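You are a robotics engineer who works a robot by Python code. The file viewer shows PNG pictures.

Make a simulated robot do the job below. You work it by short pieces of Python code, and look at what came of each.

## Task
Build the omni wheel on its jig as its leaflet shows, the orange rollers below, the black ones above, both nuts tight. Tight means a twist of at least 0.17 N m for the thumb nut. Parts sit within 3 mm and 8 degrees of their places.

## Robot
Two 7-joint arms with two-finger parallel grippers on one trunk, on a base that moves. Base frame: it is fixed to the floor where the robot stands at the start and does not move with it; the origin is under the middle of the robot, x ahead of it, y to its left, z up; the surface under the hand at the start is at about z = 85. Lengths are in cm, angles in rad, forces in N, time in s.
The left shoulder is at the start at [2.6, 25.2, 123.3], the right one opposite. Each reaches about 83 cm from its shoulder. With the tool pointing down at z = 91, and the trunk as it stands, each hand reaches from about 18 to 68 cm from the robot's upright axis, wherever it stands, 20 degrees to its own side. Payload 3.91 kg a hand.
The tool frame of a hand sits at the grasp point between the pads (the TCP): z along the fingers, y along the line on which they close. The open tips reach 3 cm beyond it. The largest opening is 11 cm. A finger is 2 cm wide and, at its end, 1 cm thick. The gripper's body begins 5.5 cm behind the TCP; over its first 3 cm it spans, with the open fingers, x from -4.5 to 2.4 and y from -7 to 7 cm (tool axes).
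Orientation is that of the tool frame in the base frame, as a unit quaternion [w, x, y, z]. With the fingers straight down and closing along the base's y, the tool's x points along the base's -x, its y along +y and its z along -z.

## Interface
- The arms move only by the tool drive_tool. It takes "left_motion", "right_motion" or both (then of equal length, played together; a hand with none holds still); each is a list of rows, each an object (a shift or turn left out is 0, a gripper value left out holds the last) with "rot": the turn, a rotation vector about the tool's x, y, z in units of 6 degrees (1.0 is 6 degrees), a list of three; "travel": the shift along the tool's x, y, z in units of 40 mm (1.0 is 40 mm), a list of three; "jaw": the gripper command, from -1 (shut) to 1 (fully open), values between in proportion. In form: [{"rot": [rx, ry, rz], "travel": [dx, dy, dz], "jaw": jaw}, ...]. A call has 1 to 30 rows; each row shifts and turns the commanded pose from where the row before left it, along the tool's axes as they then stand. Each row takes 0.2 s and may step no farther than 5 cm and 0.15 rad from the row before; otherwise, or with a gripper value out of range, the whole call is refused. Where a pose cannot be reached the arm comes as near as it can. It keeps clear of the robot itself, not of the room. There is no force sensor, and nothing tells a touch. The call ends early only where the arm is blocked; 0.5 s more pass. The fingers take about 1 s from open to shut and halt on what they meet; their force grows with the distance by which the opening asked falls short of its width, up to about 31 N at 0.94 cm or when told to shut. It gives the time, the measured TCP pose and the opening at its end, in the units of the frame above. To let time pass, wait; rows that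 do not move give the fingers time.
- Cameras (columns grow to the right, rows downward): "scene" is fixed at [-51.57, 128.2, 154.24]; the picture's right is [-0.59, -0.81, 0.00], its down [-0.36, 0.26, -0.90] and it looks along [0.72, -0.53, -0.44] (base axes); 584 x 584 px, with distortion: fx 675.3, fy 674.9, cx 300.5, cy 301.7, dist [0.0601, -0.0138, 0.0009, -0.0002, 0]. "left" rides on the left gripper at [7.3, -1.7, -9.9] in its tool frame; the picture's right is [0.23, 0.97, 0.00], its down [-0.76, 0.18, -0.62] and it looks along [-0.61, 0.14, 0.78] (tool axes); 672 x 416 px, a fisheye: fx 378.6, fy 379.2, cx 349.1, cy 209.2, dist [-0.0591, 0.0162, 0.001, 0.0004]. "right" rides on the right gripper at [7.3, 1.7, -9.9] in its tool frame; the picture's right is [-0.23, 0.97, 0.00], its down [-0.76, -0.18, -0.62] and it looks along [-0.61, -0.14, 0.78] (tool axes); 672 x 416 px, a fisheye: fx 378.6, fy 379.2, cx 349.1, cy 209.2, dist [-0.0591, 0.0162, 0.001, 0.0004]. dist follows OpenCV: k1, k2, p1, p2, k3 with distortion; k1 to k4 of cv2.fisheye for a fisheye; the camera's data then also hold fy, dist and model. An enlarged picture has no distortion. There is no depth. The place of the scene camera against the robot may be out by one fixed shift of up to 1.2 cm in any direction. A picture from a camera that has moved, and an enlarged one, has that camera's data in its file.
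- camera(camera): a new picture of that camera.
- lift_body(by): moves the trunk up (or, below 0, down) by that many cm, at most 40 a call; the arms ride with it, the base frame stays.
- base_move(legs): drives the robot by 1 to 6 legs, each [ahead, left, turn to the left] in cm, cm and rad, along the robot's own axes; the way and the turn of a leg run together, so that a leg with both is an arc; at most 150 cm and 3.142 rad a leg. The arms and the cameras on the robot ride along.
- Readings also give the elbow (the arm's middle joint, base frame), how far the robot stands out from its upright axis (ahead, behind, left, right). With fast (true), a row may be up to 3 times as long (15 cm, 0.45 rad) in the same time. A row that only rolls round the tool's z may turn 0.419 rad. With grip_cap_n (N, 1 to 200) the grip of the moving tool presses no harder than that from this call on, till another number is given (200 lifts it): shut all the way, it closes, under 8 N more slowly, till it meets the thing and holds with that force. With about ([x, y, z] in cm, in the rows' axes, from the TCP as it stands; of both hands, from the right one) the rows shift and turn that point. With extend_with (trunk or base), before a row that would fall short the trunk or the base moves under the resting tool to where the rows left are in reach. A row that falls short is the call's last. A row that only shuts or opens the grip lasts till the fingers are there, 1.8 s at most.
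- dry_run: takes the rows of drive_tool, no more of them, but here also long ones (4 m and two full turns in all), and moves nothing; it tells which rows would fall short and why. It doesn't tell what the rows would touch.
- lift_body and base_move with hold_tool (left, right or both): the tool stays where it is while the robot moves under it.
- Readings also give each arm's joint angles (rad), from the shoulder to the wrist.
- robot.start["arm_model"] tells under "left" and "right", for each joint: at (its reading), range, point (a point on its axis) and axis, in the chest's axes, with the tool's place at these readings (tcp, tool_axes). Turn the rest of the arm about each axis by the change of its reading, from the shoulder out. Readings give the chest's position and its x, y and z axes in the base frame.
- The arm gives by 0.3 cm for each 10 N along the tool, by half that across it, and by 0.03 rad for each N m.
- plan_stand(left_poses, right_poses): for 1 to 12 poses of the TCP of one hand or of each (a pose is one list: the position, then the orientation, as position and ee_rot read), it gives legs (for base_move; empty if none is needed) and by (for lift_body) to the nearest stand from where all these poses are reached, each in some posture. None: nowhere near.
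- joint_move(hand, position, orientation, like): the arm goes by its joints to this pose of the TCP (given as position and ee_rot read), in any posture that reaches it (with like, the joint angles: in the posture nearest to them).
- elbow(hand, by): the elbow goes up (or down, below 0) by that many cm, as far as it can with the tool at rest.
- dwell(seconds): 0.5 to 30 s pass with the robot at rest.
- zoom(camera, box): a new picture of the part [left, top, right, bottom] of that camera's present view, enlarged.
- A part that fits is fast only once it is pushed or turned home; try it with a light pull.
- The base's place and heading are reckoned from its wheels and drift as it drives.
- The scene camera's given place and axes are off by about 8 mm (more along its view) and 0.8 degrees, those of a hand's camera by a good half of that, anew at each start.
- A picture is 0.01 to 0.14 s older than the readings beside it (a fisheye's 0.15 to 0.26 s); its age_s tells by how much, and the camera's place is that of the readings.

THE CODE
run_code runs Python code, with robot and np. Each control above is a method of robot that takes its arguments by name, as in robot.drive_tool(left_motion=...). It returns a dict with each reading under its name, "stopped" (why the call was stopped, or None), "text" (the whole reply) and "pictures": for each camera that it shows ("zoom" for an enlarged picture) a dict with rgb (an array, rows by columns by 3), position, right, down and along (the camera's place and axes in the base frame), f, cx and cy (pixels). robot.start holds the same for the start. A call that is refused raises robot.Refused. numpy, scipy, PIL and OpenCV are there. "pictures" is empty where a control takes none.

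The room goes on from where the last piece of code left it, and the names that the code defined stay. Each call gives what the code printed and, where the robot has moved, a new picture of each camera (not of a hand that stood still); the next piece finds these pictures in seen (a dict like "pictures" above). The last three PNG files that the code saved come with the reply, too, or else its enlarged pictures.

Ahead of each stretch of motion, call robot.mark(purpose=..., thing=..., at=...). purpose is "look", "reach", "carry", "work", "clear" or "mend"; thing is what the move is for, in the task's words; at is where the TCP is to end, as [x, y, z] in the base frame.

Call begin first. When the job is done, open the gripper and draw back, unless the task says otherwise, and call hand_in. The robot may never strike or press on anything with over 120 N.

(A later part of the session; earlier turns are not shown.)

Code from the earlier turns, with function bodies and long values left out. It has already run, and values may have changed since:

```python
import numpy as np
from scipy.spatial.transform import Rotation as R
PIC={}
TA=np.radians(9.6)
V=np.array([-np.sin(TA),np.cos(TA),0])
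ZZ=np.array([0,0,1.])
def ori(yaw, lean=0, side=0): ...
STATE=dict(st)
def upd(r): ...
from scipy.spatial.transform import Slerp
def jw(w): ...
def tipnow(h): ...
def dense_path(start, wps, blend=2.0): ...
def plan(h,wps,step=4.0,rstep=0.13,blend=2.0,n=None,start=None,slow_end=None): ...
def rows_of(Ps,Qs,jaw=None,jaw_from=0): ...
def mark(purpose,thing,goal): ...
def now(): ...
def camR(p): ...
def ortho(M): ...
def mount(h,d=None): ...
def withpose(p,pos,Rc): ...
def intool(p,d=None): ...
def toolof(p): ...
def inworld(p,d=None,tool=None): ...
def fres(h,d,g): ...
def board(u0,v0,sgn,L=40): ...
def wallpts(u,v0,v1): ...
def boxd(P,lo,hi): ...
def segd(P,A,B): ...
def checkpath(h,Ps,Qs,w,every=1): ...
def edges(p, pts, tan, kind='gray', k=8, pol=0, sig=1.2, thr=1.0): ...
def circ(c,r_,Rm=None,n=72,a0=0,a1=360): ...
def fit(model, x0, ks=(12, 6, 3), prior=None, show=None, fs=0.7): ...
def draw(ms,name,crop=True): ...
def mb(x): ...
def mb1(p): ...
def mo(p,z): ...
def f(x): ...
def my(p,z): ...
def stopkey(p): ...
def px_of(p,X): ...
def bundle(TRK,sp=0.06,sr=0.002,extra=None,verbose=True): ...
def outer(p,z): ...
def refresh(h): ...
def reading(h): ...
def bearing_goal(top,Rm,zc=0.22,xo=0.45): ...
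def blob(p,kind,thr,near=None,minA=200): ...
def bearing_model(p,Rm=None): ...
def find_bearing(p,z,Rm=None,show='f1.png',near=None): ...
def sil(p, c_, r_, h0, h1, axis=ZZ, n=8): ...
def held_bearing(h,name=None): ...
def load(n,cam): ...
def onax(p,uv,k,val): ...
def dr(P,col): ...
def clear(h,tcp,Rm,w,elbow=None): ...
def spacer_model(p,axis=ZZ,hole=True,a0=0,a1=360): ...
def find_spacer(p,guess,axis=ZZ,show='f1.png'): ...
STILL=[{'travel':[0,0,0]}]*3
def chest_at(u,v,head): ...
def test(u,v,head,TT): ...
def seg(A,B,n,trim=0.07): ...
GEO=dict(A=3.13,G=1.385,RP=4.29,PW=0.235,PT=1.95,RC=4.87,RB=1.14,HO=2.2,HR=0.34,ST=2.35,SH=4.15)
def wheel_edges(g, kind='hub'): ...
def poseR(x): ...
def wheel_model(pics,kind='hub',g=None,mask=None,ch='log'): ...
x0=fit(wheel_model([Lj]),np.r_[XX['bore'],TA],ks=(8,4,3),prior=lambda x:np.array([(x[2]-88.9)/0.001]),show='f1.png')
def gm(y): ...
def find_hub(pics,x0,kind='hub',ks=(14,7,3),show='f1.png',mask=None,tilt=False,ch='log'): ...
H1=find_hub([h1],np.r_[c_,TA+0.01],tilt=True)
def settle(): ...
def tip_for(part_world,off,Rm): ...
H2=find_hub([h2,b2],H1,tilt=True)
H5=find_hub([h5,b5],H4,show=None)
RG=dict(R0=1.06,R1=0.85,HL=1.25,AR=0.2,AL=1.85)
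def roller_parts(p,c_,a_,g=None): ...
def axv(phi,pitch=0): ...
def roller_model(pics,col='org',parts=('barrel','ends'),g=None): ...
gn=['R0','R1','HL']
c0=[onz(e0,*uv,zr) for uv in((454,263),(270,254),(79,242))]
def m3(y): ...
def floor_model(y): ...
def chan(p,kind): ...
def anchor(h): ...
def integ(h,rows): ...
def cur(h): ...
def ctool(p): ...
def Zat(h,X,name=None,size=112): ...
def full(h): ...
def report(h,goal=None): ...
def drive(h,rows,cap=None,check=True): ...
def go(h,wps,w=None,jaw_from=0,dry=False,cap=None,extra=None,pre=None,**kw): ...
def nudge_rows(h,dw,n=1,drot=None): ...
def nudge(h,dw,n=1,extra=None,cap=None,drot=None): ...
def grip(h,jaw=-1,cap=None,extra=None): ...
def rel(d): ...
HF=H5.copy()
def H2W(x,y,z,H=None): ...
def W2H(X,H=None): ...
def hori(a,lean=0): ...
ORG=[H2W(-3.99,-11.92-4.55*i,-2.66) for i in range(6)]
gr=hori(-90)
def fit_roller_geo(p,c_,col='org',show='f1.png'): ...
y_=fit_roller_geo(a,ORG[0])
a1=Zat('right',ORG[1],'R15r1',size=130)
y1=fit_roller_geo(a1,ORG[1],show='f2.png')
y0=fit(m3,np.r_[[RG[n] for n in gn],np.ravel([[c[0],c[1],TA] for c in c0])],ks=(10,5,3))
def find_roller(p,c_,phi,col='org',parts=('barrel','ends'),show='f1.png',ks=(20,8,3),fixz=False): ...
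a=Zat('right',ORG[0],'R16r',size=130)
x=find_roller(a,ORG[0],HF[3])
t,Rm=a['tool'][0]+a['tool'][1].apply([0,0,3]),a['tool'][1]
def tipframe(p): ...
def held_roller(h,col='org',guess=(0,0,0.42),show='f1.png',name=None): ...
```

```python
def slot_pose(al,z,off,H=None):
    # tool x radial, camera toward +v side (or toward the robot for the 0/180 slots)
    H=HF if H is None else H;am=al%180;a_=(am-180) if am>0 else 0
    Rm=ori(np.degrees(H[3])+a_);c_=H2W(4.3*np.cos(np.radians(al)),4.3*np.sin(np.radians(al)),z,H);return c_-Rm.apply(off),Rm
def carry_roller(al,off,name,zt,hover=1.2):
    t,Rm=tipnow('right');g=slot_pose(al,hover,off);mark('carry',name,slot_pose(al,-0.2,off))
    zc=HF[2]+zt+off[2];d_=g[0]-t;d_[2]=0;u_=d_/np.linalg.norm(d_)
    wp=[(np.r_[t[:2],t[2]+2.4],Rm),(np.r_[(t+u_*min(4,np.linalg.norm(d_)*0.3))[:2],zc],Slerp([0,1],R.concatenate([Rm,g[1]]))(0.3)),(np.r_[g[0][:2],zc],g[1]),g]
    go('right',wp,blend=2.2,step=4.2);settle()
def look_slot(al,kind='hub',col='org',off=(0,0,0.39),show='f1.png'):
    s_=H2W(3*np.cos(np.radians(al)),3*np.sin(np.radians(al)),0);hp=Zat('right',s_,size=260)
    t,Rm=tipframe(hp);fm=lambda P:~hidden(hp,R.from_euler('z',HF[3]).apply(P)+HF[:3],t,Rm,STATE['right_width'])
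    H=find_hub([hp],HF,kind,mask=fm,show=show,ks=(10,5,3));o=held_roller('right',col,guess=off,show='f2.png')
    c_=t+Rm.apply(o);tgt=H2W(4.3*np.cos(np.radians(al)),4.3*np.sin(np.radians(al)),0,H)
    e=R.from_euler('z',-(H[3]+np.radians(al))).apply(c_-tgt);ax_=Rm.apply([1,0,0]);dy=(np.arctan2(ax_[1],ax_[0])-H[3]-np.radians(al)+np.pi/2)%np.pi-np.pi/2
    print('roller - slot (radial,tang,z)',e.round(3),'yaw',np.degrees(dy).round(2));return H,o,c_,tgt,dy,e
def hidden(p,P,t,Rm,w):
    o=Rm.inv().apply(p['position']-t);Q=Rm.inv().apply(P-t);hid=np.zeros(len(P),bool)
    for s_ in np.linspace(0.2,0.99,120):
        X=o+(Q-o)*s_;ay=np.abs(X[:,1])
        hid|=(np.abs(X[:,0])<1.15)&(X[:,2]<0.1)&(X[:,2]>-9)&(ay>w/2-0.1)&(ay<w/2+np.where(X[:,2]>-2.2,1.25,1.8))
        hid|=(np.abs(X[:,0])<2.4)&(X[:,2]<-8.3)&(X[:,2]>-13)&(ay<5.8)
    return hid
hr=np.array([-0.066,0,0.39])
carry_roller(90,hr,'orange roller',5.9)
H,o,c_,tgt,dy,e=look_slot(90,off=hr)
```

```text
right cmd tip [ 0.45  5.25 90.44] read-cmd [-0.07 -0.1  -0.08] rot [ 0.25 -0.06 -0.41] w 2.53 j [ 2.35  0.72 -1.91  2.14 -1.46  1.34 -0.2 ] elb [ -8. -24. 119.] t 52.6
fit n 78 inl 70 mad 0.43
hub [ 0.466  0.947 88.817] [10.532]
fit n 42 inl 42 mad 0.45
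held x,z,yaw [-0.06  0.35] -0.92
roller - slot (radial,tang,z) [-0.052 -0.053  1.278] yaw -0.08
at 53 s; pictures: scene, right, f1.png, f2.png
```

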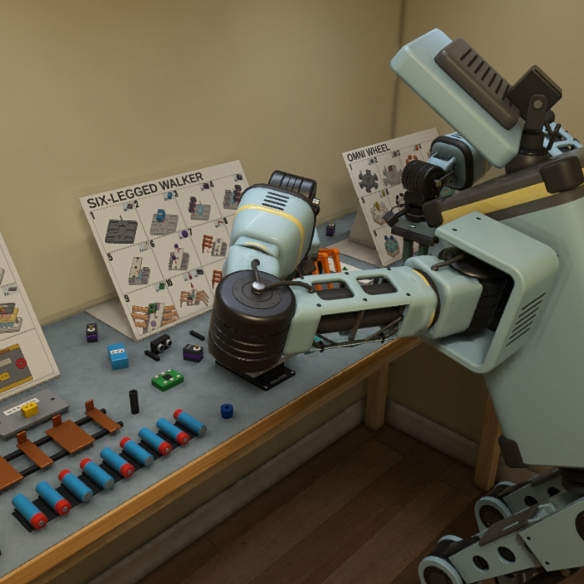

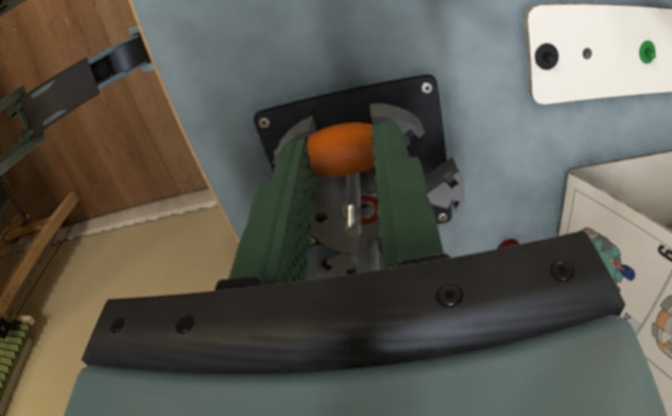

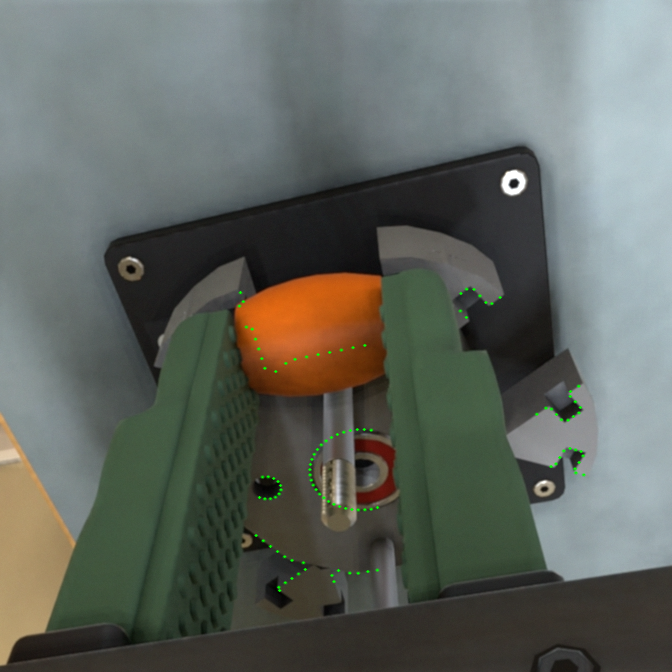

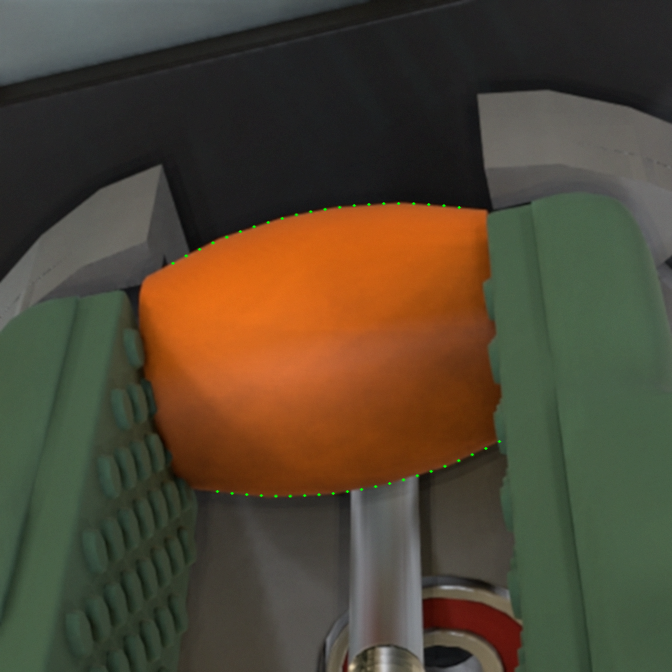

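```python
def screw_pts(SG):
    P=[];T=[]
    for sx in(1,-1):
        for sy in(1,-1):
            a_,b_=circ([sx*SG[0],sy*SG[1],SG[2]],SG[3],n=16);P.append(a_);T.append(b_)
    return np.vstack(P),np.vstack(T)
Lj=inworld(PIC['L0jig']);xj=fit(wheel_model([Lj]),x0,ks=(4,3))
views=[(Lj,xj),(inworld(PIC['R10h']),H1),(inworld(PIC['R11h']),H2),(inworld(PIC['R14h']),H5)]
def sm(y):
    P,T=screw_pts(y);return [(p,poseR(x).apply(P)+x[:3],poseR(x).apply(T),'gray',1) for p,x in views]
SG=fit(sm,[4.4,4.4,-3.43,0.29],ks=(10,5,3),show='f1.png');print(SG)
```

```text
fit n 325 inl 321 mad 0.25
fit n 137 inl 127 mad 0.46
[ 4.4    4.402 -3.387  0.268]
at 53 s; pictures: none, as the robot has not moved
```

```python
ZH={'hub':0.0}
def wheel_model(pics,kind='hub',g=None,mask=None,ch='log',screws=True):
    P,T=wheel_edges(g or GEO,kind);PS,TS=screw_pts(SG);PS=PS-ZH.get(kind,0)*ZZ
    if mask is not None: m=mask(P);P=P[m];T=T[m];m=mask(PS);PS=PS[m];TS=TS[m]
    def mod(x):
        Rm=poseR(x);L_=[(p,Rm.apply(P)+x[:3],Rm.apply(T),ch,0) for p in pics]
        if screws and kind=='hub' and len(PS): L_+=[(p,Rm.apply(PS)+x[:3],Rm.apply(TS),'gray',1) for p in pics]
        return L_
    return mod
H,o,c_,tgt,dy,e=look_slot(90,off=hr)
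def lower(c_,tgt,dy,z=-0.17):
    dw=tgt+z*ZZ-c_;t,Rm=tipnow('right');R1=R.from_euler('z',-dy if abs(dy)>0.004 else 0)*Rm
    p0_=cur('right')[0];pa=t+np.r_[dw[:2],-0.25]-R1.apply([0,0,3]);pb=t+dw-R1.apply([0,0,3])
    Ps=np.array([p0_,pa,pa+(pb-pa)*0.55,pb]);Qs=R.concatenate([Rm,R1,R1,R1])
    drive('right',rows_of(Ps,Qs));settle()
lower(c_,tgt,dy)
H,o,c_,tgt,dy,e=look_slot(90,off=hr)
```

```text
fit n 108 inl 100 mad 0.54
hub [ 0.461  0.951 88.824] [10.714]
fit n 42 inl 42 mad 0.43
held x,z,yaw [-0.06  0.35] -0.94
roller - slot (radial,tang,z) [-0.056 -0.07   1.27 ] yaw -0.26
right cmd tip [ 0.38  5.31 89.  ] read-cmd [-0.    0.01  0.06] rot [ 0.25 -0.06 -0.19] w 2.53 j [ 2.32  0.72 -1.92  2.14 -1.49  1.32 -0.19] elb [ -8. -24. 118.] t 54.0
fit n 93 inl 72 mad 0.64
hub [ 0.441  0.94  88.819] [10.709]
fit n 42 inl 41 mad 0.25
held x,z,yaw [-0.056  0.341] -0.93
roller - slot (radial,tang,z) [ 0.015 -0.021 -0.155] yaw 0.3
at 55 s; pictures: scene, right, f1.png, f2.png
```

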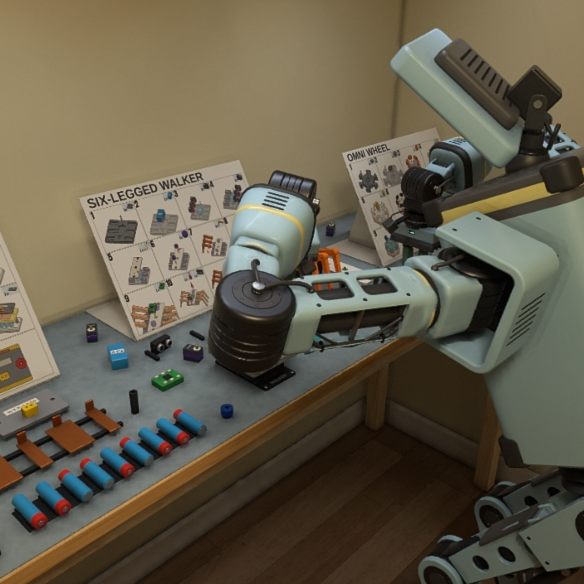

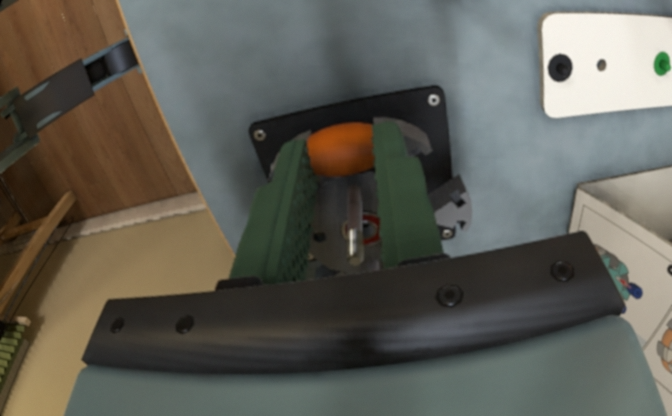

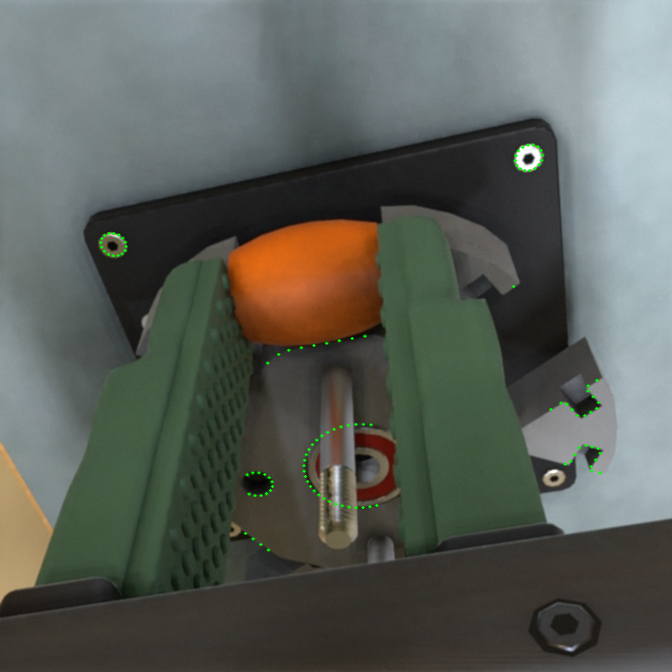

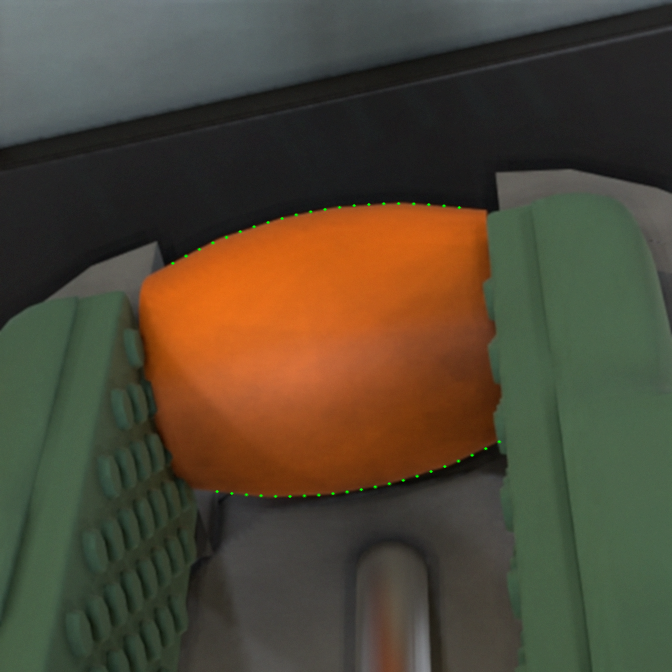

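```python
HF=H.copy()
mark('clear','orange roller',tipnow('right'))
grip('right',jw(3.2),extra=STILL[:2])
def check_seated(al,H,col='org',show='f1.png',h='right'):
    tg=H2W(4.3*np.cos(np.radians(al)),4.3*np.sin(np.radians(al)),-0.27,H);a=Zat(h,tg,size=125)
    x=find_roller(a,tg,H[3]+np.radians(al+90),col,parts=('barrel',),show=show,ks=(12,6,3))
    e=R.from_euler('z',-(H[3]+np.radians(al))).apply(x[:3]-tg);print('seated',al,e.round(3),np.degrees(x[3]-H[3]-np.radians(al+90)).round(1));return e
check_seated(90,HF)
```

```text
right cmd tip [ 0.38  5.31 89.  ] read-cmd [-0.    0.02  0.06] rot [ 0.27 -0.22 -0.19] w 3.21 j [ 2.32  0.72 -1.92  2.14 -1.5   1.32 -0.19] elb [ -8. -24. 118.] t 55.5
fit n 41 inl 30 mad 0.47
fit n 42 inl 42 mad 0.23
seated 90 [-0.023 -0.025 -0.101] -0.6
at 56 s; pictures: scene, right, f1.png
```

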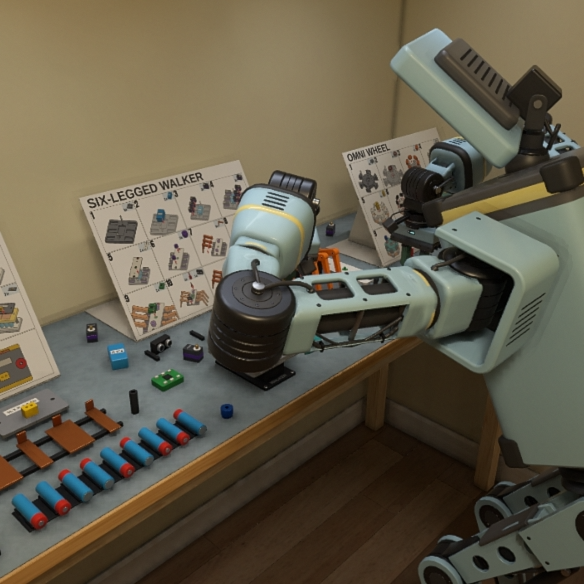

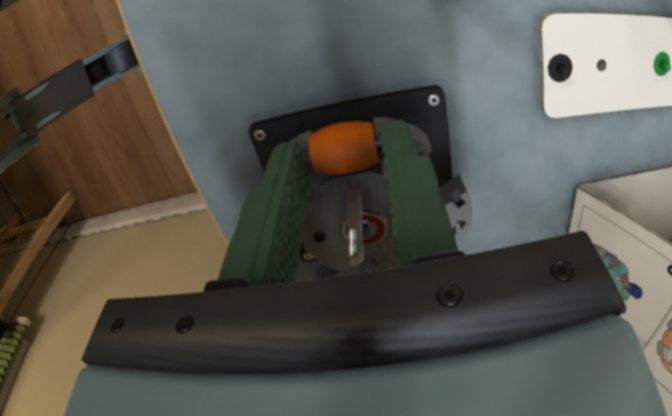

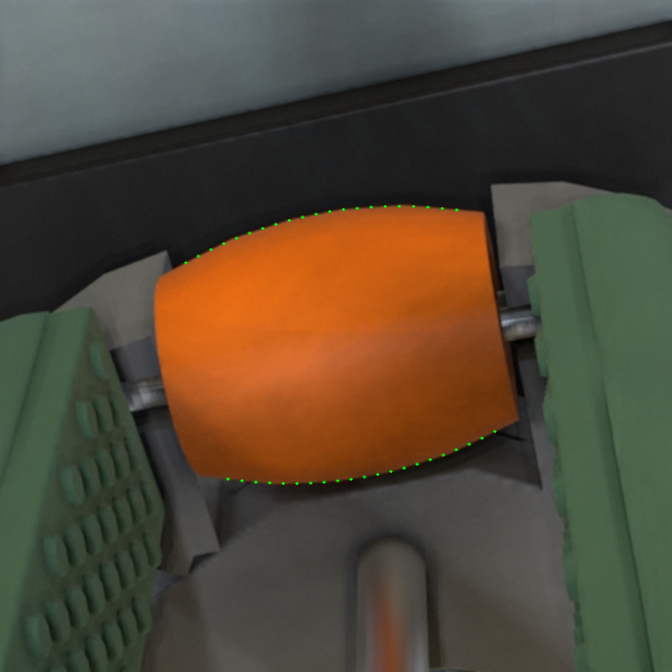

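```python
def goto_roller(c_,name,zt,w=None):
    t,Rm=tipnow('right');gr=hori(-90);g=(c_+0.40*ZZ,gr);mark('reach',name,g)
    zc=HF[2]+zt;d_=g[0]-t;d_[2]=0;u_=d_/np.linalg.norm(d_);L_=np.linalg.norm(d_);sl=Slerp([0,1],R.concatenate([Rm,gr]))
    wp=[(np.r_[t[:2],zc+0.5],Rm),(np.r_[(g[0]-u_*min(4.5,0.35*L_))[:2],zc-0.2],sl(0.8)),(g[0]+3.0*ZZ,gr),g]
    go('right',wp,blend=2.0,step=4.2,w=w,jaw_from=2);settle()
def look_roller(c_,nxt=None,col='org',parts=('barrel','ends')):
    a=Zat('right',c_,size=130);x=find_roller(a,c_,HF[3],col,parts);t,Rm=tipframe(a);o=Rm.inv().apply(x[:3]-t);print('roller',W2H(x[:3]).round(2),'in tip frame',o.round(3),'yaw',np.degrees(x[3]-HF[3]).round(1))
    xn=None
    if nxt is not None:
        b=Zat('right',nxt,size=130);xn=find_roller(b,np.r_[nxt[:2],x[2]],HF[3],col,('barrel',),show='f2.png',fixz=True)[:3];print('next',W2H(xn).round(2))
    return x[:3],o,xn
def pick_roller(L_,i,name,col,zt,parts=('barrel','ends'),w=None):
    goto_roller(L_[i],name,zt,w)
    x,o,xn=look_roller(L_[i],L_[i+1] if i<5 else None,col,parts)
    if not(abs(o[0])<0.25 and abs(o[1])<0.22 and 0.29<o[2]<0.53): raise RuntimeError('roller not where expected')
    if xn is not None:
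        exp=L_[i+1]+(x-L_[i])
        if np.linalg.norm((xn-exp)[:2])>0.45: print('NEXT ROLLER OFF',xn-exp)
        L_[i+1]=np.r_[((xn+exp)/2)[:2],(x[2]+L_[i+1][2])/2]
    grip('right',-1,extra=STILL[:2])
    if not 2.42<STATE['right_width']<2.64: raise RuntimeError('bad width')
    o2=held_roller('right',col,guess=(o[0],0,o[2]),show=None);return (o2+np.array([o[0],0,o[2]]))/2
ORG[1]=ORG[1]+np.array([0,0,-0.02])-0.05*V
hr=pick_roller(ORG,1,'orange roller','org',5.2)
carry_roller(30,hr,'orange roller',5.9)
H,o,c_,tgt,dy,e=look_slot(30,off=hr)
```

```text
right cmd tip [ -3.12 -15.74  86.57] read-cmd [-0.11  0.16 -0.09] rot [ 0.07  0.09 -0.32] w 3.21 j [ 2.31  1.4  -2.    2.24 -1.64  1.41 -0.73] elb [-26. -37. 114.] t 57.8
fit n 68 inl 64 mad 0.58
fit n 67 inl 67 mad 0.25
roller [ -3.92 -16.63  -2.58] in tip frame [-0.023 -0.041  0.338] yaw 0.1
fit n 42 inl 42 mad 0.22
next [ -3.89 -21.32  -2.58]
right cmd tip [ -3.12 -15.74  86.57] read-cmd [-0.13  0.15 -0.08] rot [ 0.    0.   -0.25] w 2.53 j [ 2.31  1.4  -2.    2.24 -1.64  1.41 -0.73] elb [-25. -37. 114.] t 59.6
fit n 42 inl 41 mad 0.28
held x,z,yaw [-0.     0.334] -0.06
right cmd tip [ 4.13  3.17 90.35] read-cmd [0.08 0.02 0.01] rot [ 0.11  0.04 -0.21] w 2.53 j [ 2.39  0.73 -1.97  2.02 -1.42  1.31  0.7 ] elb [ -8. -24. 120.] t 62.5
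fit n 119 inl 104 mad 0.41
hub [ 0.323  0.821 88.81 ] [10.529]
fit n 41 inl 41 mad 0.27
held x,z,yaw [0.005 0.338] 0.04
roller - slot (radial,tang,z) [0.178 0.055 1.206] yaw 0.13
at 63 s; pictures: scene, right, f1.png, f2.png
```

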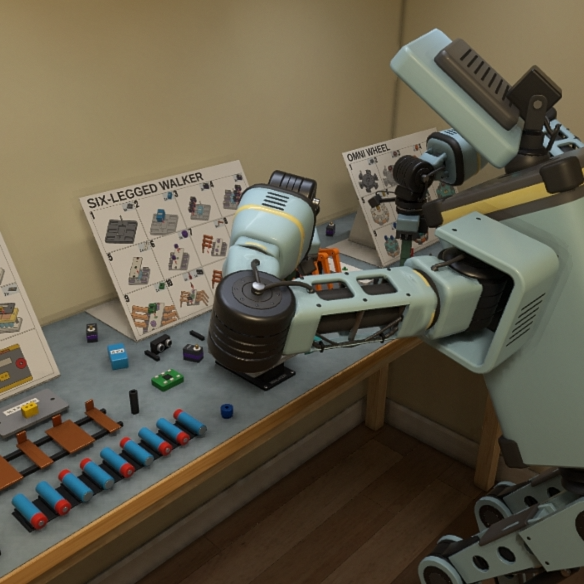

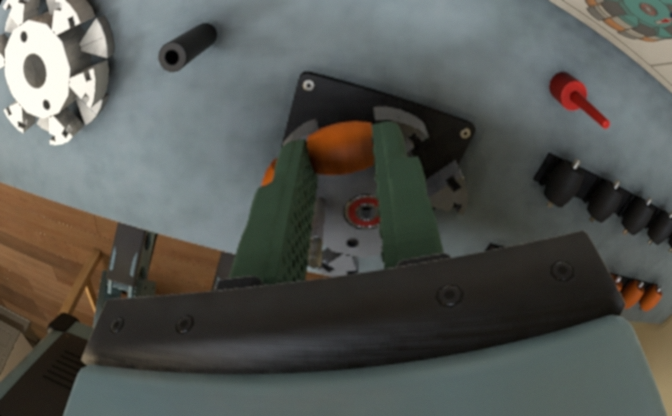

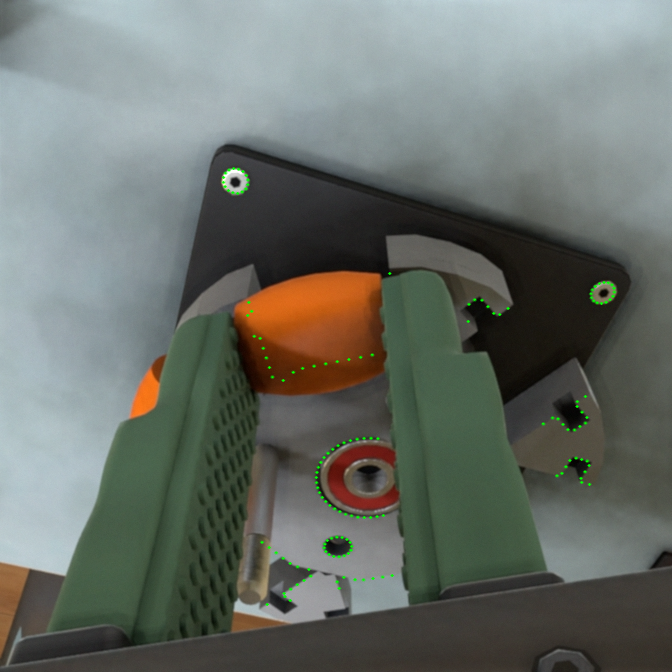

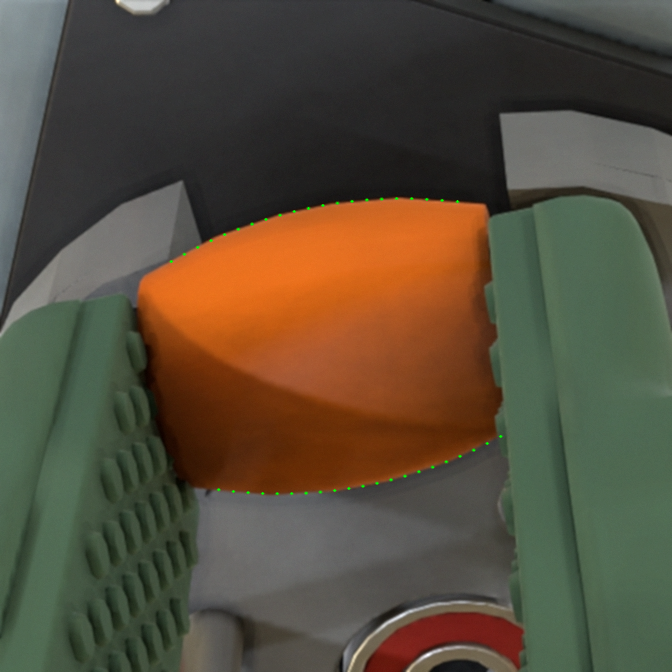

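```python
def finish_roller(al,off,name,kind='hub',col='org'):
    global HF
    mark('carry',name,slot_pose(al,-0.2,off))
    lower(LS[2],LS[3],LS[4])
    H,o,c_,tgt,dy,e=look_slot(al,kind,col,off=off,show=None)
    if not(abs(e[0])<0.11 and abs(e[1])<0.1 and e[2]<-0.04): raise RuntimeError('not in pocket')
    mark('clear',name,tipnow('right'))
    grip('right',jw(3.2),extra=STILL[:2])
    e=check_seated(al,H,col,show='f3.png')
    if abs(e[0])>0.15 or abs(e[2])>0.25: raise RuntimeError('not seated')
    HF=(HF+H)/2
LS=(H,o,c_,tgt,dy,e)
finish_roller(30,hr,'orange roller')
hr=pick_roller(ORG,2,'orange roller','org',5.2)
carry_roller(150,hr,'orange roller',3.0)
LS=look_slot(150,off=hr)
```

```text
right cmd tip [ 4.01  3.03 88.98] read-cmd [-0.05 -0.03  0.15] rot [ 0.11  0.04 -0.11] w 2.53 j [ 2.36  0.73 -1.98  2.02 -1.45  1.29  0.7 ] elb [ -8. -24. 119.] t 63.9
fit n 105 inl 88 mad 0.37
hub [ 0.393  0.845 88.763] [10.703]
fit n 41 inl 41 mad 0.32
held x,z,yaw [0.007 0.334] -0.01
roller - slot (radial,tang,z) [-0.071  0.002 -0.119] yaw -0.0
right cmd tip [ 4.01  3.03 88.98] read-cmd [-0.05 -0.03  0.15] rot [ 0.11  0.04 -0.11] w 3.22 j [ 2.36  0.73 -1.98  2.02 -1.45  1.29  0.7 ] elb [ -8. -24. 119.] t 65.1
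fit n 36 inl 31 mad 0.4
fit n 42 inl 42 mad 0.24
seated 30 [-0.014  0.025 -0.101] -0.3
right cmd tip [ -3.04 -20.34  86.62] read-cmd [-0.22 -0.05 -0.17] rot [ 0.09 -0.07 -0.32] w 3.22 j [ 2.37  1.51 -2.02  2.17 -1.63  1.44 -0.91] elb [-29. -37. 112.] t 67.8
fit n 67 inl 57 mad 0.48
fit n 67 inl 67 mad 0.29
roller [ -3.83 -21.04  -2.51] in tip frame [0.12  0.04  0.334] yaw -0.1
fit n 40 inl 36 mad 0.34
next [ -3.81 -25.42  -2.51]
right cmd tip [ -3.04 -20.34  86.62] read-cmd [-0.23 -0.02 -0.16] rot [ 0.32  0.03 -0.32] w 2.52 j [ 2.37  1.51 -2.02  2.17 -1.63  1.44 -0.91] elb [-29. -37. 113.] t 69.7
fit n 42 inl 41 mad 0.31
held x,z,yaw [0.107 0.338] -0.24
right cmd tip [-3.25  2.92 90.33] read-cmd [ 0.05 -0.01 -0.05] rot [-0.02 -0.11 -0.4 ] w 2.52 j [ 2.36  0.83 -1.92  2.3  -1.49  1.34 -1.19] elb [-10. -27. 119.] t 72.5
fit n 105 inl 94 mad 0.61
hub [ 0.479  0.941 88.94 ] [10.701]
fit n 42 inl 42 mad 0.26
held x,z,yaw [0.115 0.328] -0.27
roller - slot (radial,tang,z) [0.031 0.072 1.058] yaw -0.4
at 73 s; pictures: scene, right, f3.png, f1.png, f2.png
```

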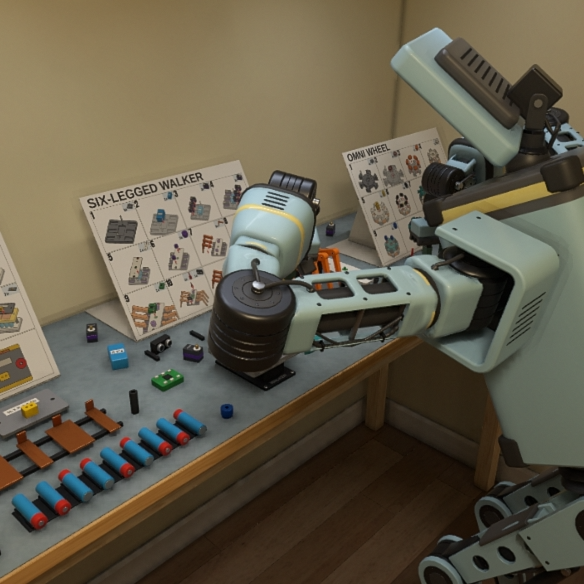

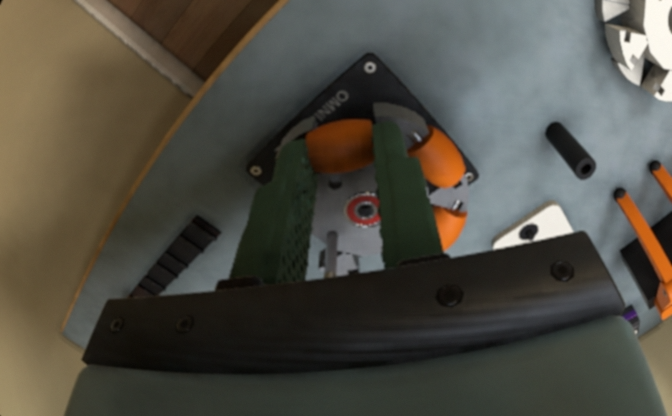

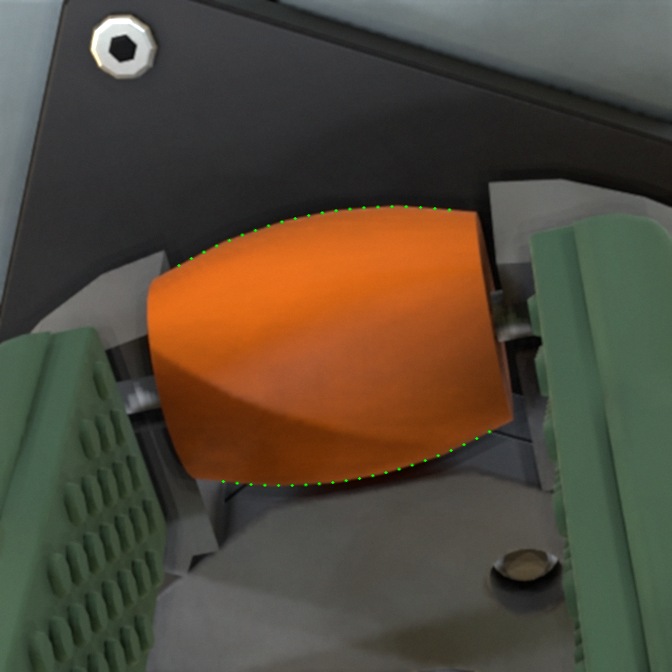

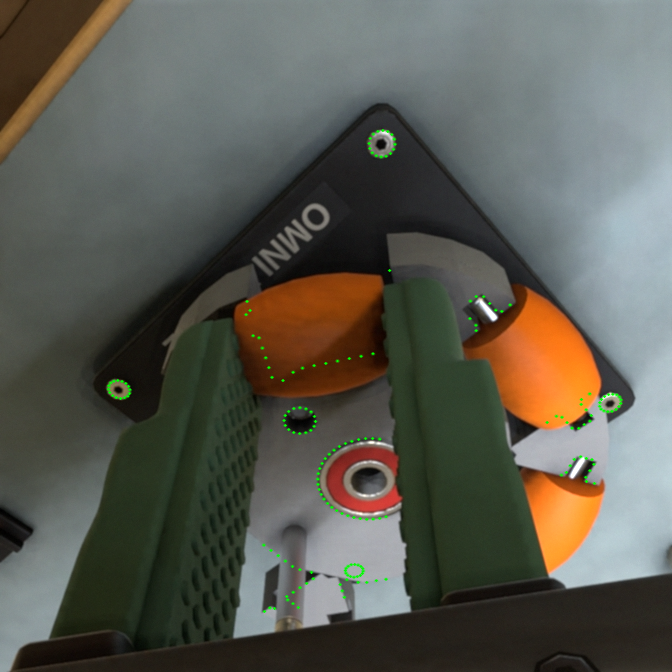

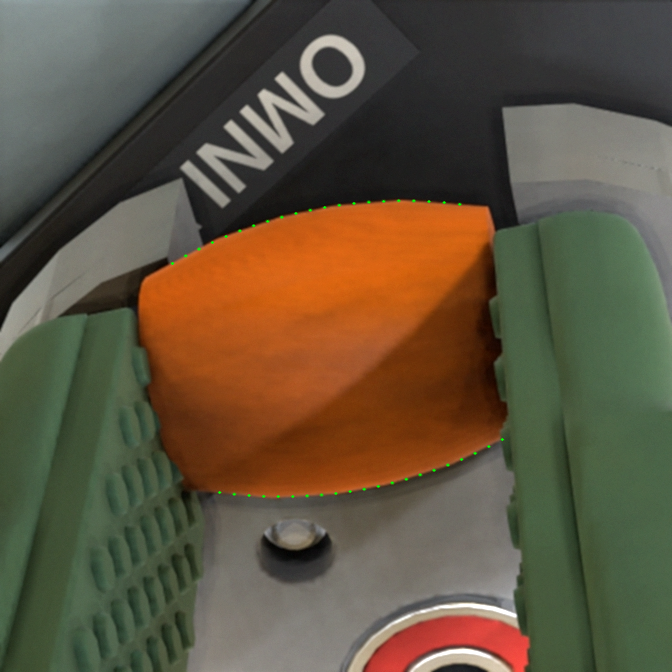

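```python
finish_roller(150,hr,'orange roller')
ORG[3][2]=HF[2]-2.48
hr=pick_roller(ORG,3,'orange roller','org',3.0)
carry_roller(330,hr,'orange roller',3.0)
LS=look_slot(330,off=hr)
```

```text
right cmd tip [-3.19  2.96 89.1 ] read-cmd [-0.01 -0.12 -0.1 ] rot [-0.11  0.02 -0.56] w 2.52 j [ 2.34  0.82 -1.94  2.29 -1.53  1.33 -1.19] elb [-10. -26. 118.] t 73.9
fit n 84 inl 70 mad 0.74
hub [ 0.461  0.947 88.957] [10.69]
fit n 42 inl 42 mad 0.34
held x,z,yaw [0.116 0.324] -0.22
roller - slot (radial,tang,z) [-0.016 -0.001 -0.183] yaw 0.09
right cmd tip [-3.19  2.96 89.1 ] read-cmd [-0.   -0.1  -0.06] rot [-0.02 -0.11 -0.56] w 3.22 j [ 2.34  0.82 -1.93  2.29 -1.53  1.33 -1.19] elb [-10. -26. 118.] t 75.4
fit n 34 inl 28 mad 0.36
fit n 42 inl 42 mad 0.19
seated 150 [-0.075  0.009 -0.122] -0.3
right cmd tip [ -2.89 -24.61  86.79] read-cmd [-0.09 -0.09 -0.24] rot [ 0.22  0.26 -0.15] w 3.22 j [ 2.34  1.57 -1.98  2.08 -1.63  1.46 -1.06] elb [-31. -38. 112.] t 78.3
fit n 67 inl 67 mad 0.49
fit n 67 inl 67 mad 0.23
roller [ -3.95 -25.43  -2.51] in tip frame [ 0.036 -0.125  0.436] yaw 0.1
fit n 39 inl 36 mad 0.36
next [ -3.93 -29.94  -2.51]
right cmd tip [ -2.89 -24.61  86.79] read-cmd [-0.09 -0.07 -0.2 ] rot [ 0.22  0.26 -0.15] w 2.54 j [ 2.34  1.57 -1.98  2.08 -1.63  1.46 -1.06] elb [-31. -38. 112.] t 80.1
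fit n 41 inl 38 mad 0.42
held x,z,yaw [0.018 0.471] 0.12
right cmd tip [ 4.23 -1.17 90.53] read-cmd [ 0.04 -0.   -0.04] rot [ 0.25  0.07 -0.28] w 2.54 j [ 2.37  0.86 -1.93  2.04 -1.45  1.37 -1.49] elb [-11. -27. 118.] t 82.7
fit n 230 inl 211 mad 0.44
hub [ 0.413  0.845 88.875] [10.577]
fit n 41 inl 41 mad 0.5
held x,z,yaw [0.01  0.494] 0.11
roller - slot (radial,tang,z) [0.003 0.087 1.159] yaw -0.15
at 83 s; pictures: scene, right, f3.png, f1.png, f2.png
```

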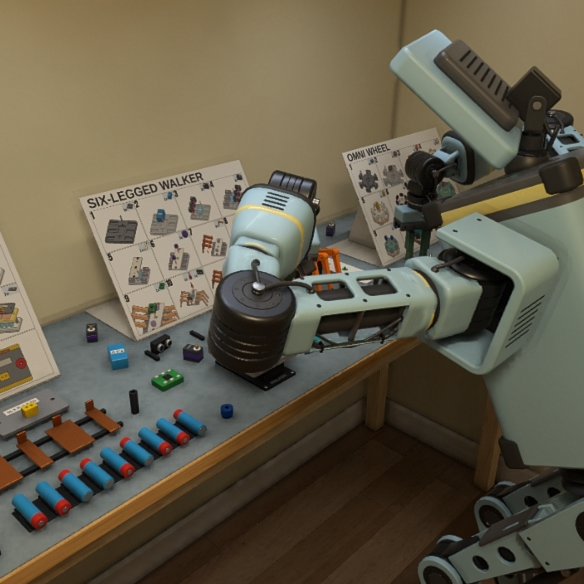

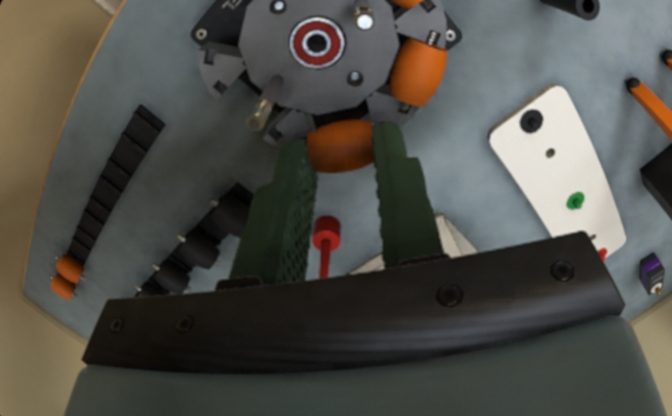

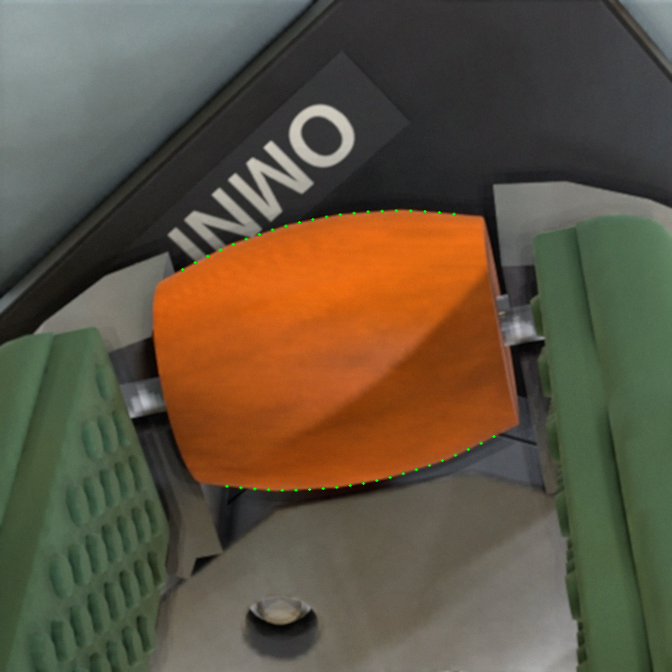

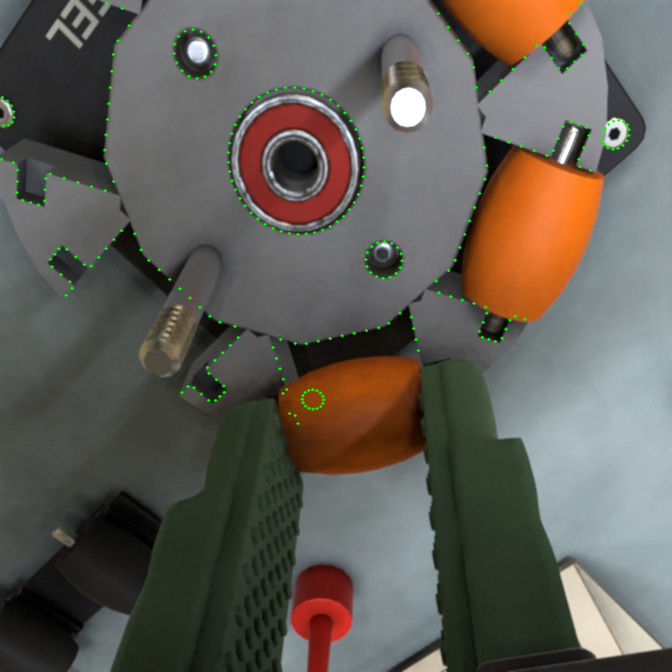

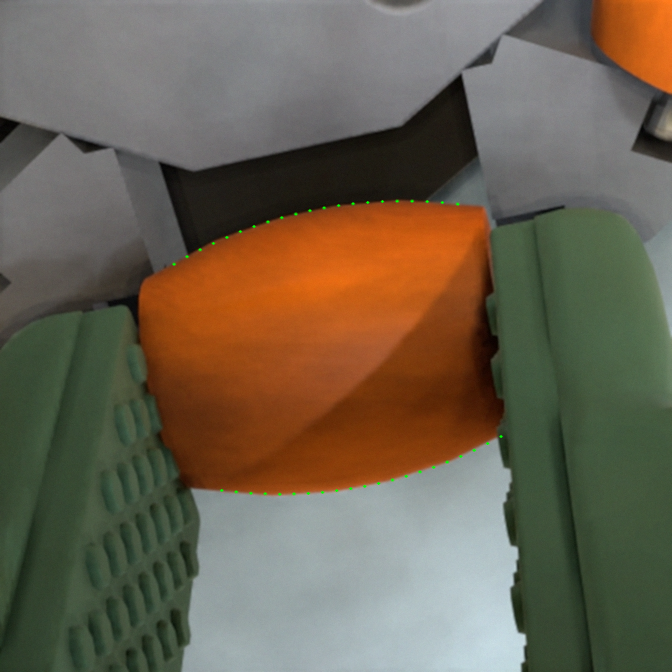

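```python
for k in('R0','R1','HL'):RG[k]*=0.994
LS=look_slot(330,off=hr,show=None);hr=LS[1]
finish_roller(330,hr,'orange roller')
ORG[4]=ORG[4]+np.array([0,0,0])+0.04*V;ORG[4][2]=HF[2]-2.42
hr=pick_roller(ORG,4,'orange roller','org',3.0)
carry_roller(210,hr,'orange roller',3.0)
LS=look_slot(210,off=hr)
```

```text
fit n 231 inl 210 mad 0.44
hub [ 0.412  0.845 88.874] [10.576]
fit n 41 inl 41 mad 0.29
held x,z,yaw [0.051 0.42 ] 0.15
roller - slot (radial,tang,z) [-0.037  0.088  1.233] yaw -0.15
right cmd tip [ 4.22 -1.27 89.12] read-cmd [-0.02  0.    0.05] rot [ 0.25  0.07 -0.4 ] w 2.54 j [ 2.34  0.87 -1.94  2.04 -1.48  1.35 -1.48] elb [-11. -27. 118.] t 84.3
fit n 204 inl 188 mad 0.44
hub [ 0.439  0.884 88.881] [10.394]
fit n 30 inl 30 mad 0.26
held x,z,yaw [0.065 0.39 ] 0.21
roller - slot (radial,tang,z) [-0.018 -0.033 -0.147] yaw 0.0
right cmd tip [ 4.22 -1.27 89.12] read-cmd [-0.01  0.    0.02] rot [ 0.25  0.07 -0.4 ] w 3.2 j [ 2.34  0.87 -1.94  2.04 -1.48  1.35 -1.48] elb [-11. -27. 118.] t 85.7
fit n 25 inl 24 mad 0.21
fit n 26 inl 26 mad 0.26
seated 330 [-0.012 -0.034 -0.066] -0.1
right cmd tip [ -2.93 -29.14  86.86] read-cmd [ 0.1   0.02 -0.12] rot [ 0.34 -0.13 -0.16] w 3.2 j [ 2.34  1.63 -1.96  1.98 -1.62  1.48 -1.21] elb [-33. -38. 112.] t 89.1
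fit n 67 inl 50 mad 0.67
fit n 67 inl 67 mad 0.23
roller [ -4.03 -29.91  -2.5 ] in tip frame [ 0.077 -0.163  0.484] yaw 0.2
fit n 15 inl 15 mad 0.2
next [ -3.93 -34.41  -2.5 ]
right cmd tip [ -2.93 -29.14  86.86] read-cmd [ 0.09  0.   -0.14] rot [ 0.41 -0.04 -0.25] w 2.53 j [ 2.34  1.63 -1.96  1.98 -1.62  1.48 -1.21] elb [-33. -38. 112.] t 90.8
fit n 40 inl 40 mad 0.31
held x,z,yaw [0.056 0.471] -0.38
right cmd tip [-3.31 -1.34 90.55] read-cmd [0.11 0.14 0.04] rot [ 0.19 -0.18 -0.41] w 2.53 j [ 2.44  0.96 -1.98  2.32 -1.48  1.35  0.79] elb [-14. -30. 119.] t 93.5
fit n 200 inl 187 mad 0.39
hub [ 0.405  0.834 88.862] [10.363]
fit n 41 inl 41 mad 0.27
held x,z,yaw [0.055 0.5  ] -0.15
roller - slot (radial,tang,z) [-0.053 -0.027  1.193] yaw -0.06
at 94 s; pictures: scene, right, f3.png, f1.png, f2.png
```

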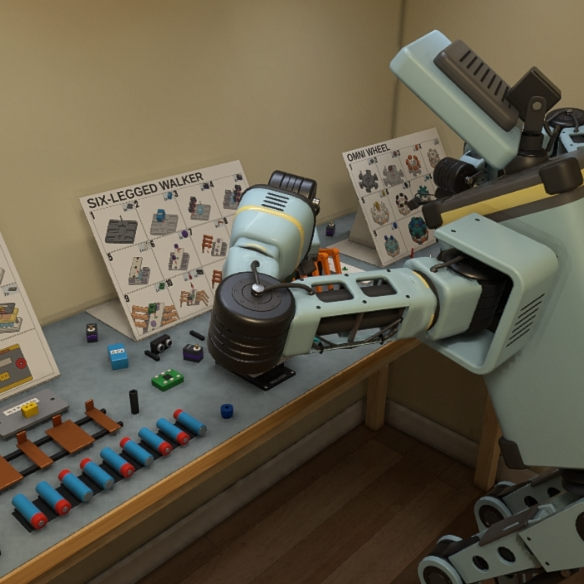

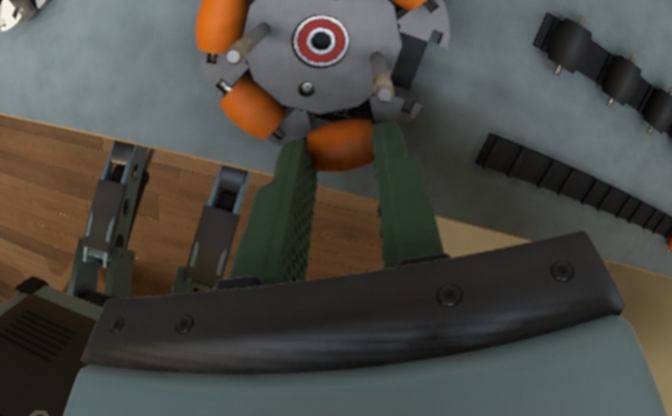

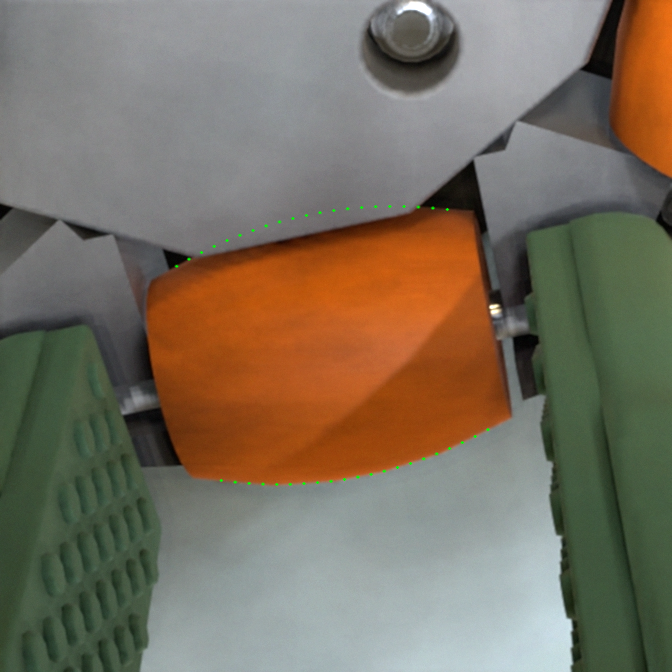

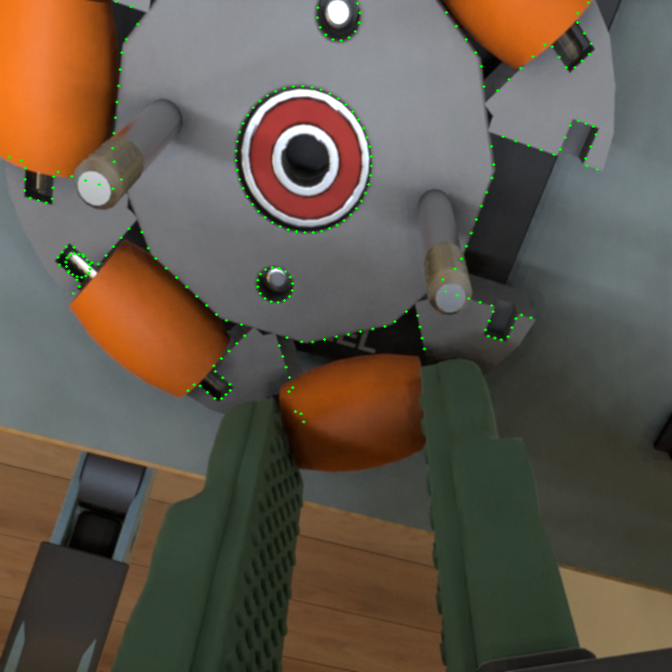

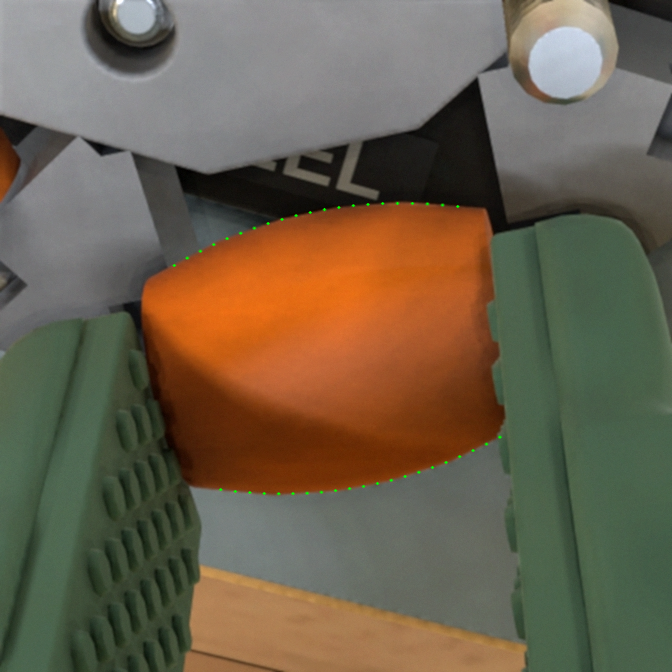

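```python
finish_roller(210,hr,'orange roller')
ORG[5]=H2W(-4.02,-34.42,-2.48)
hr=pick_roller(ORG,5,'orange roller','org',3.0)
carry_roller(270,hr,'orange roller',3.0)
LS=look_slot(270,off=hr)
```

```text
right cmd tip [-3.34 -1.39 89.19] read-cmd [ 0.01 -0.05 -0.04] rot [ 0.15 -0.07 -0.41] w 2.53 j [ 2.4   0.96 -2.    2.33 -1.52  1.34  0.8 ] elb [-13. -30. 118.] t 94.8
fit n 185 inl 177 mad 0.4
hub [ 0.461  0.877 88.925] [10.27]
fit n 38 inl 36 mad 0.31
held x,z,yaw [0.053 0.502] -0.01
roller - slot (radial,tang,z) [ 0.071  0.015 -0.235] yaw -0.03
right cmd tip [-3.34 -1.39 89.19] read-cmd [ 0.01 -0.06 -0.01] rot [ 0.19 -0.18 -0.41] w 3.24 j [ 2.4   0.96 -2.    2.33 -1.52  1.34  0.8 ] elb [-13. -30. 118.] t 96.3
fit n 29 inl 25 mad 0.37
fit n 29 inl 29 mad 0.23
seated 210 [ 0.036  0.014 -0.067] 0.1
right cmd tip [ -3.08 -33.58  86.82] read-cmd [-0.09  0.09 -0.18] rot [-0.01  0.16 -0.27] w 3.24 j [ 2.32  1.66 -1.92  1.87 -1.62  1.5  -1.35] elb [-33. -38. 111.] t 99.2
fit n 65 inl 60 mad 0.25
fit n 65 inl 62 mad 0.25
roller [ -3.8  -34.49  -2.44] in tip frame [-0.067  0.223  0.36 ] yaw 0.3
Traceback (most recent call last):
  File "code79", line 4, in <module>
    hr=pick_roller(ORG,5,'orange roller','org',3.0)
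  File "code75", line 16, in pick_roller
    if not(abs(o[0])<0.25 and abs(o[1])<0.22 and 0.29<o[2]<0.53): raise RuntimeError('roller not where expected')
                                                                  ^^^^^^^^^^^^^^^^^^^^^^^^^^^^^^^^^^^^^^^^^^^^^^^
RuntimeError: roller not where expected
at 100 s; pictures: scene, right, f2.png, f3.png, f1.png
```

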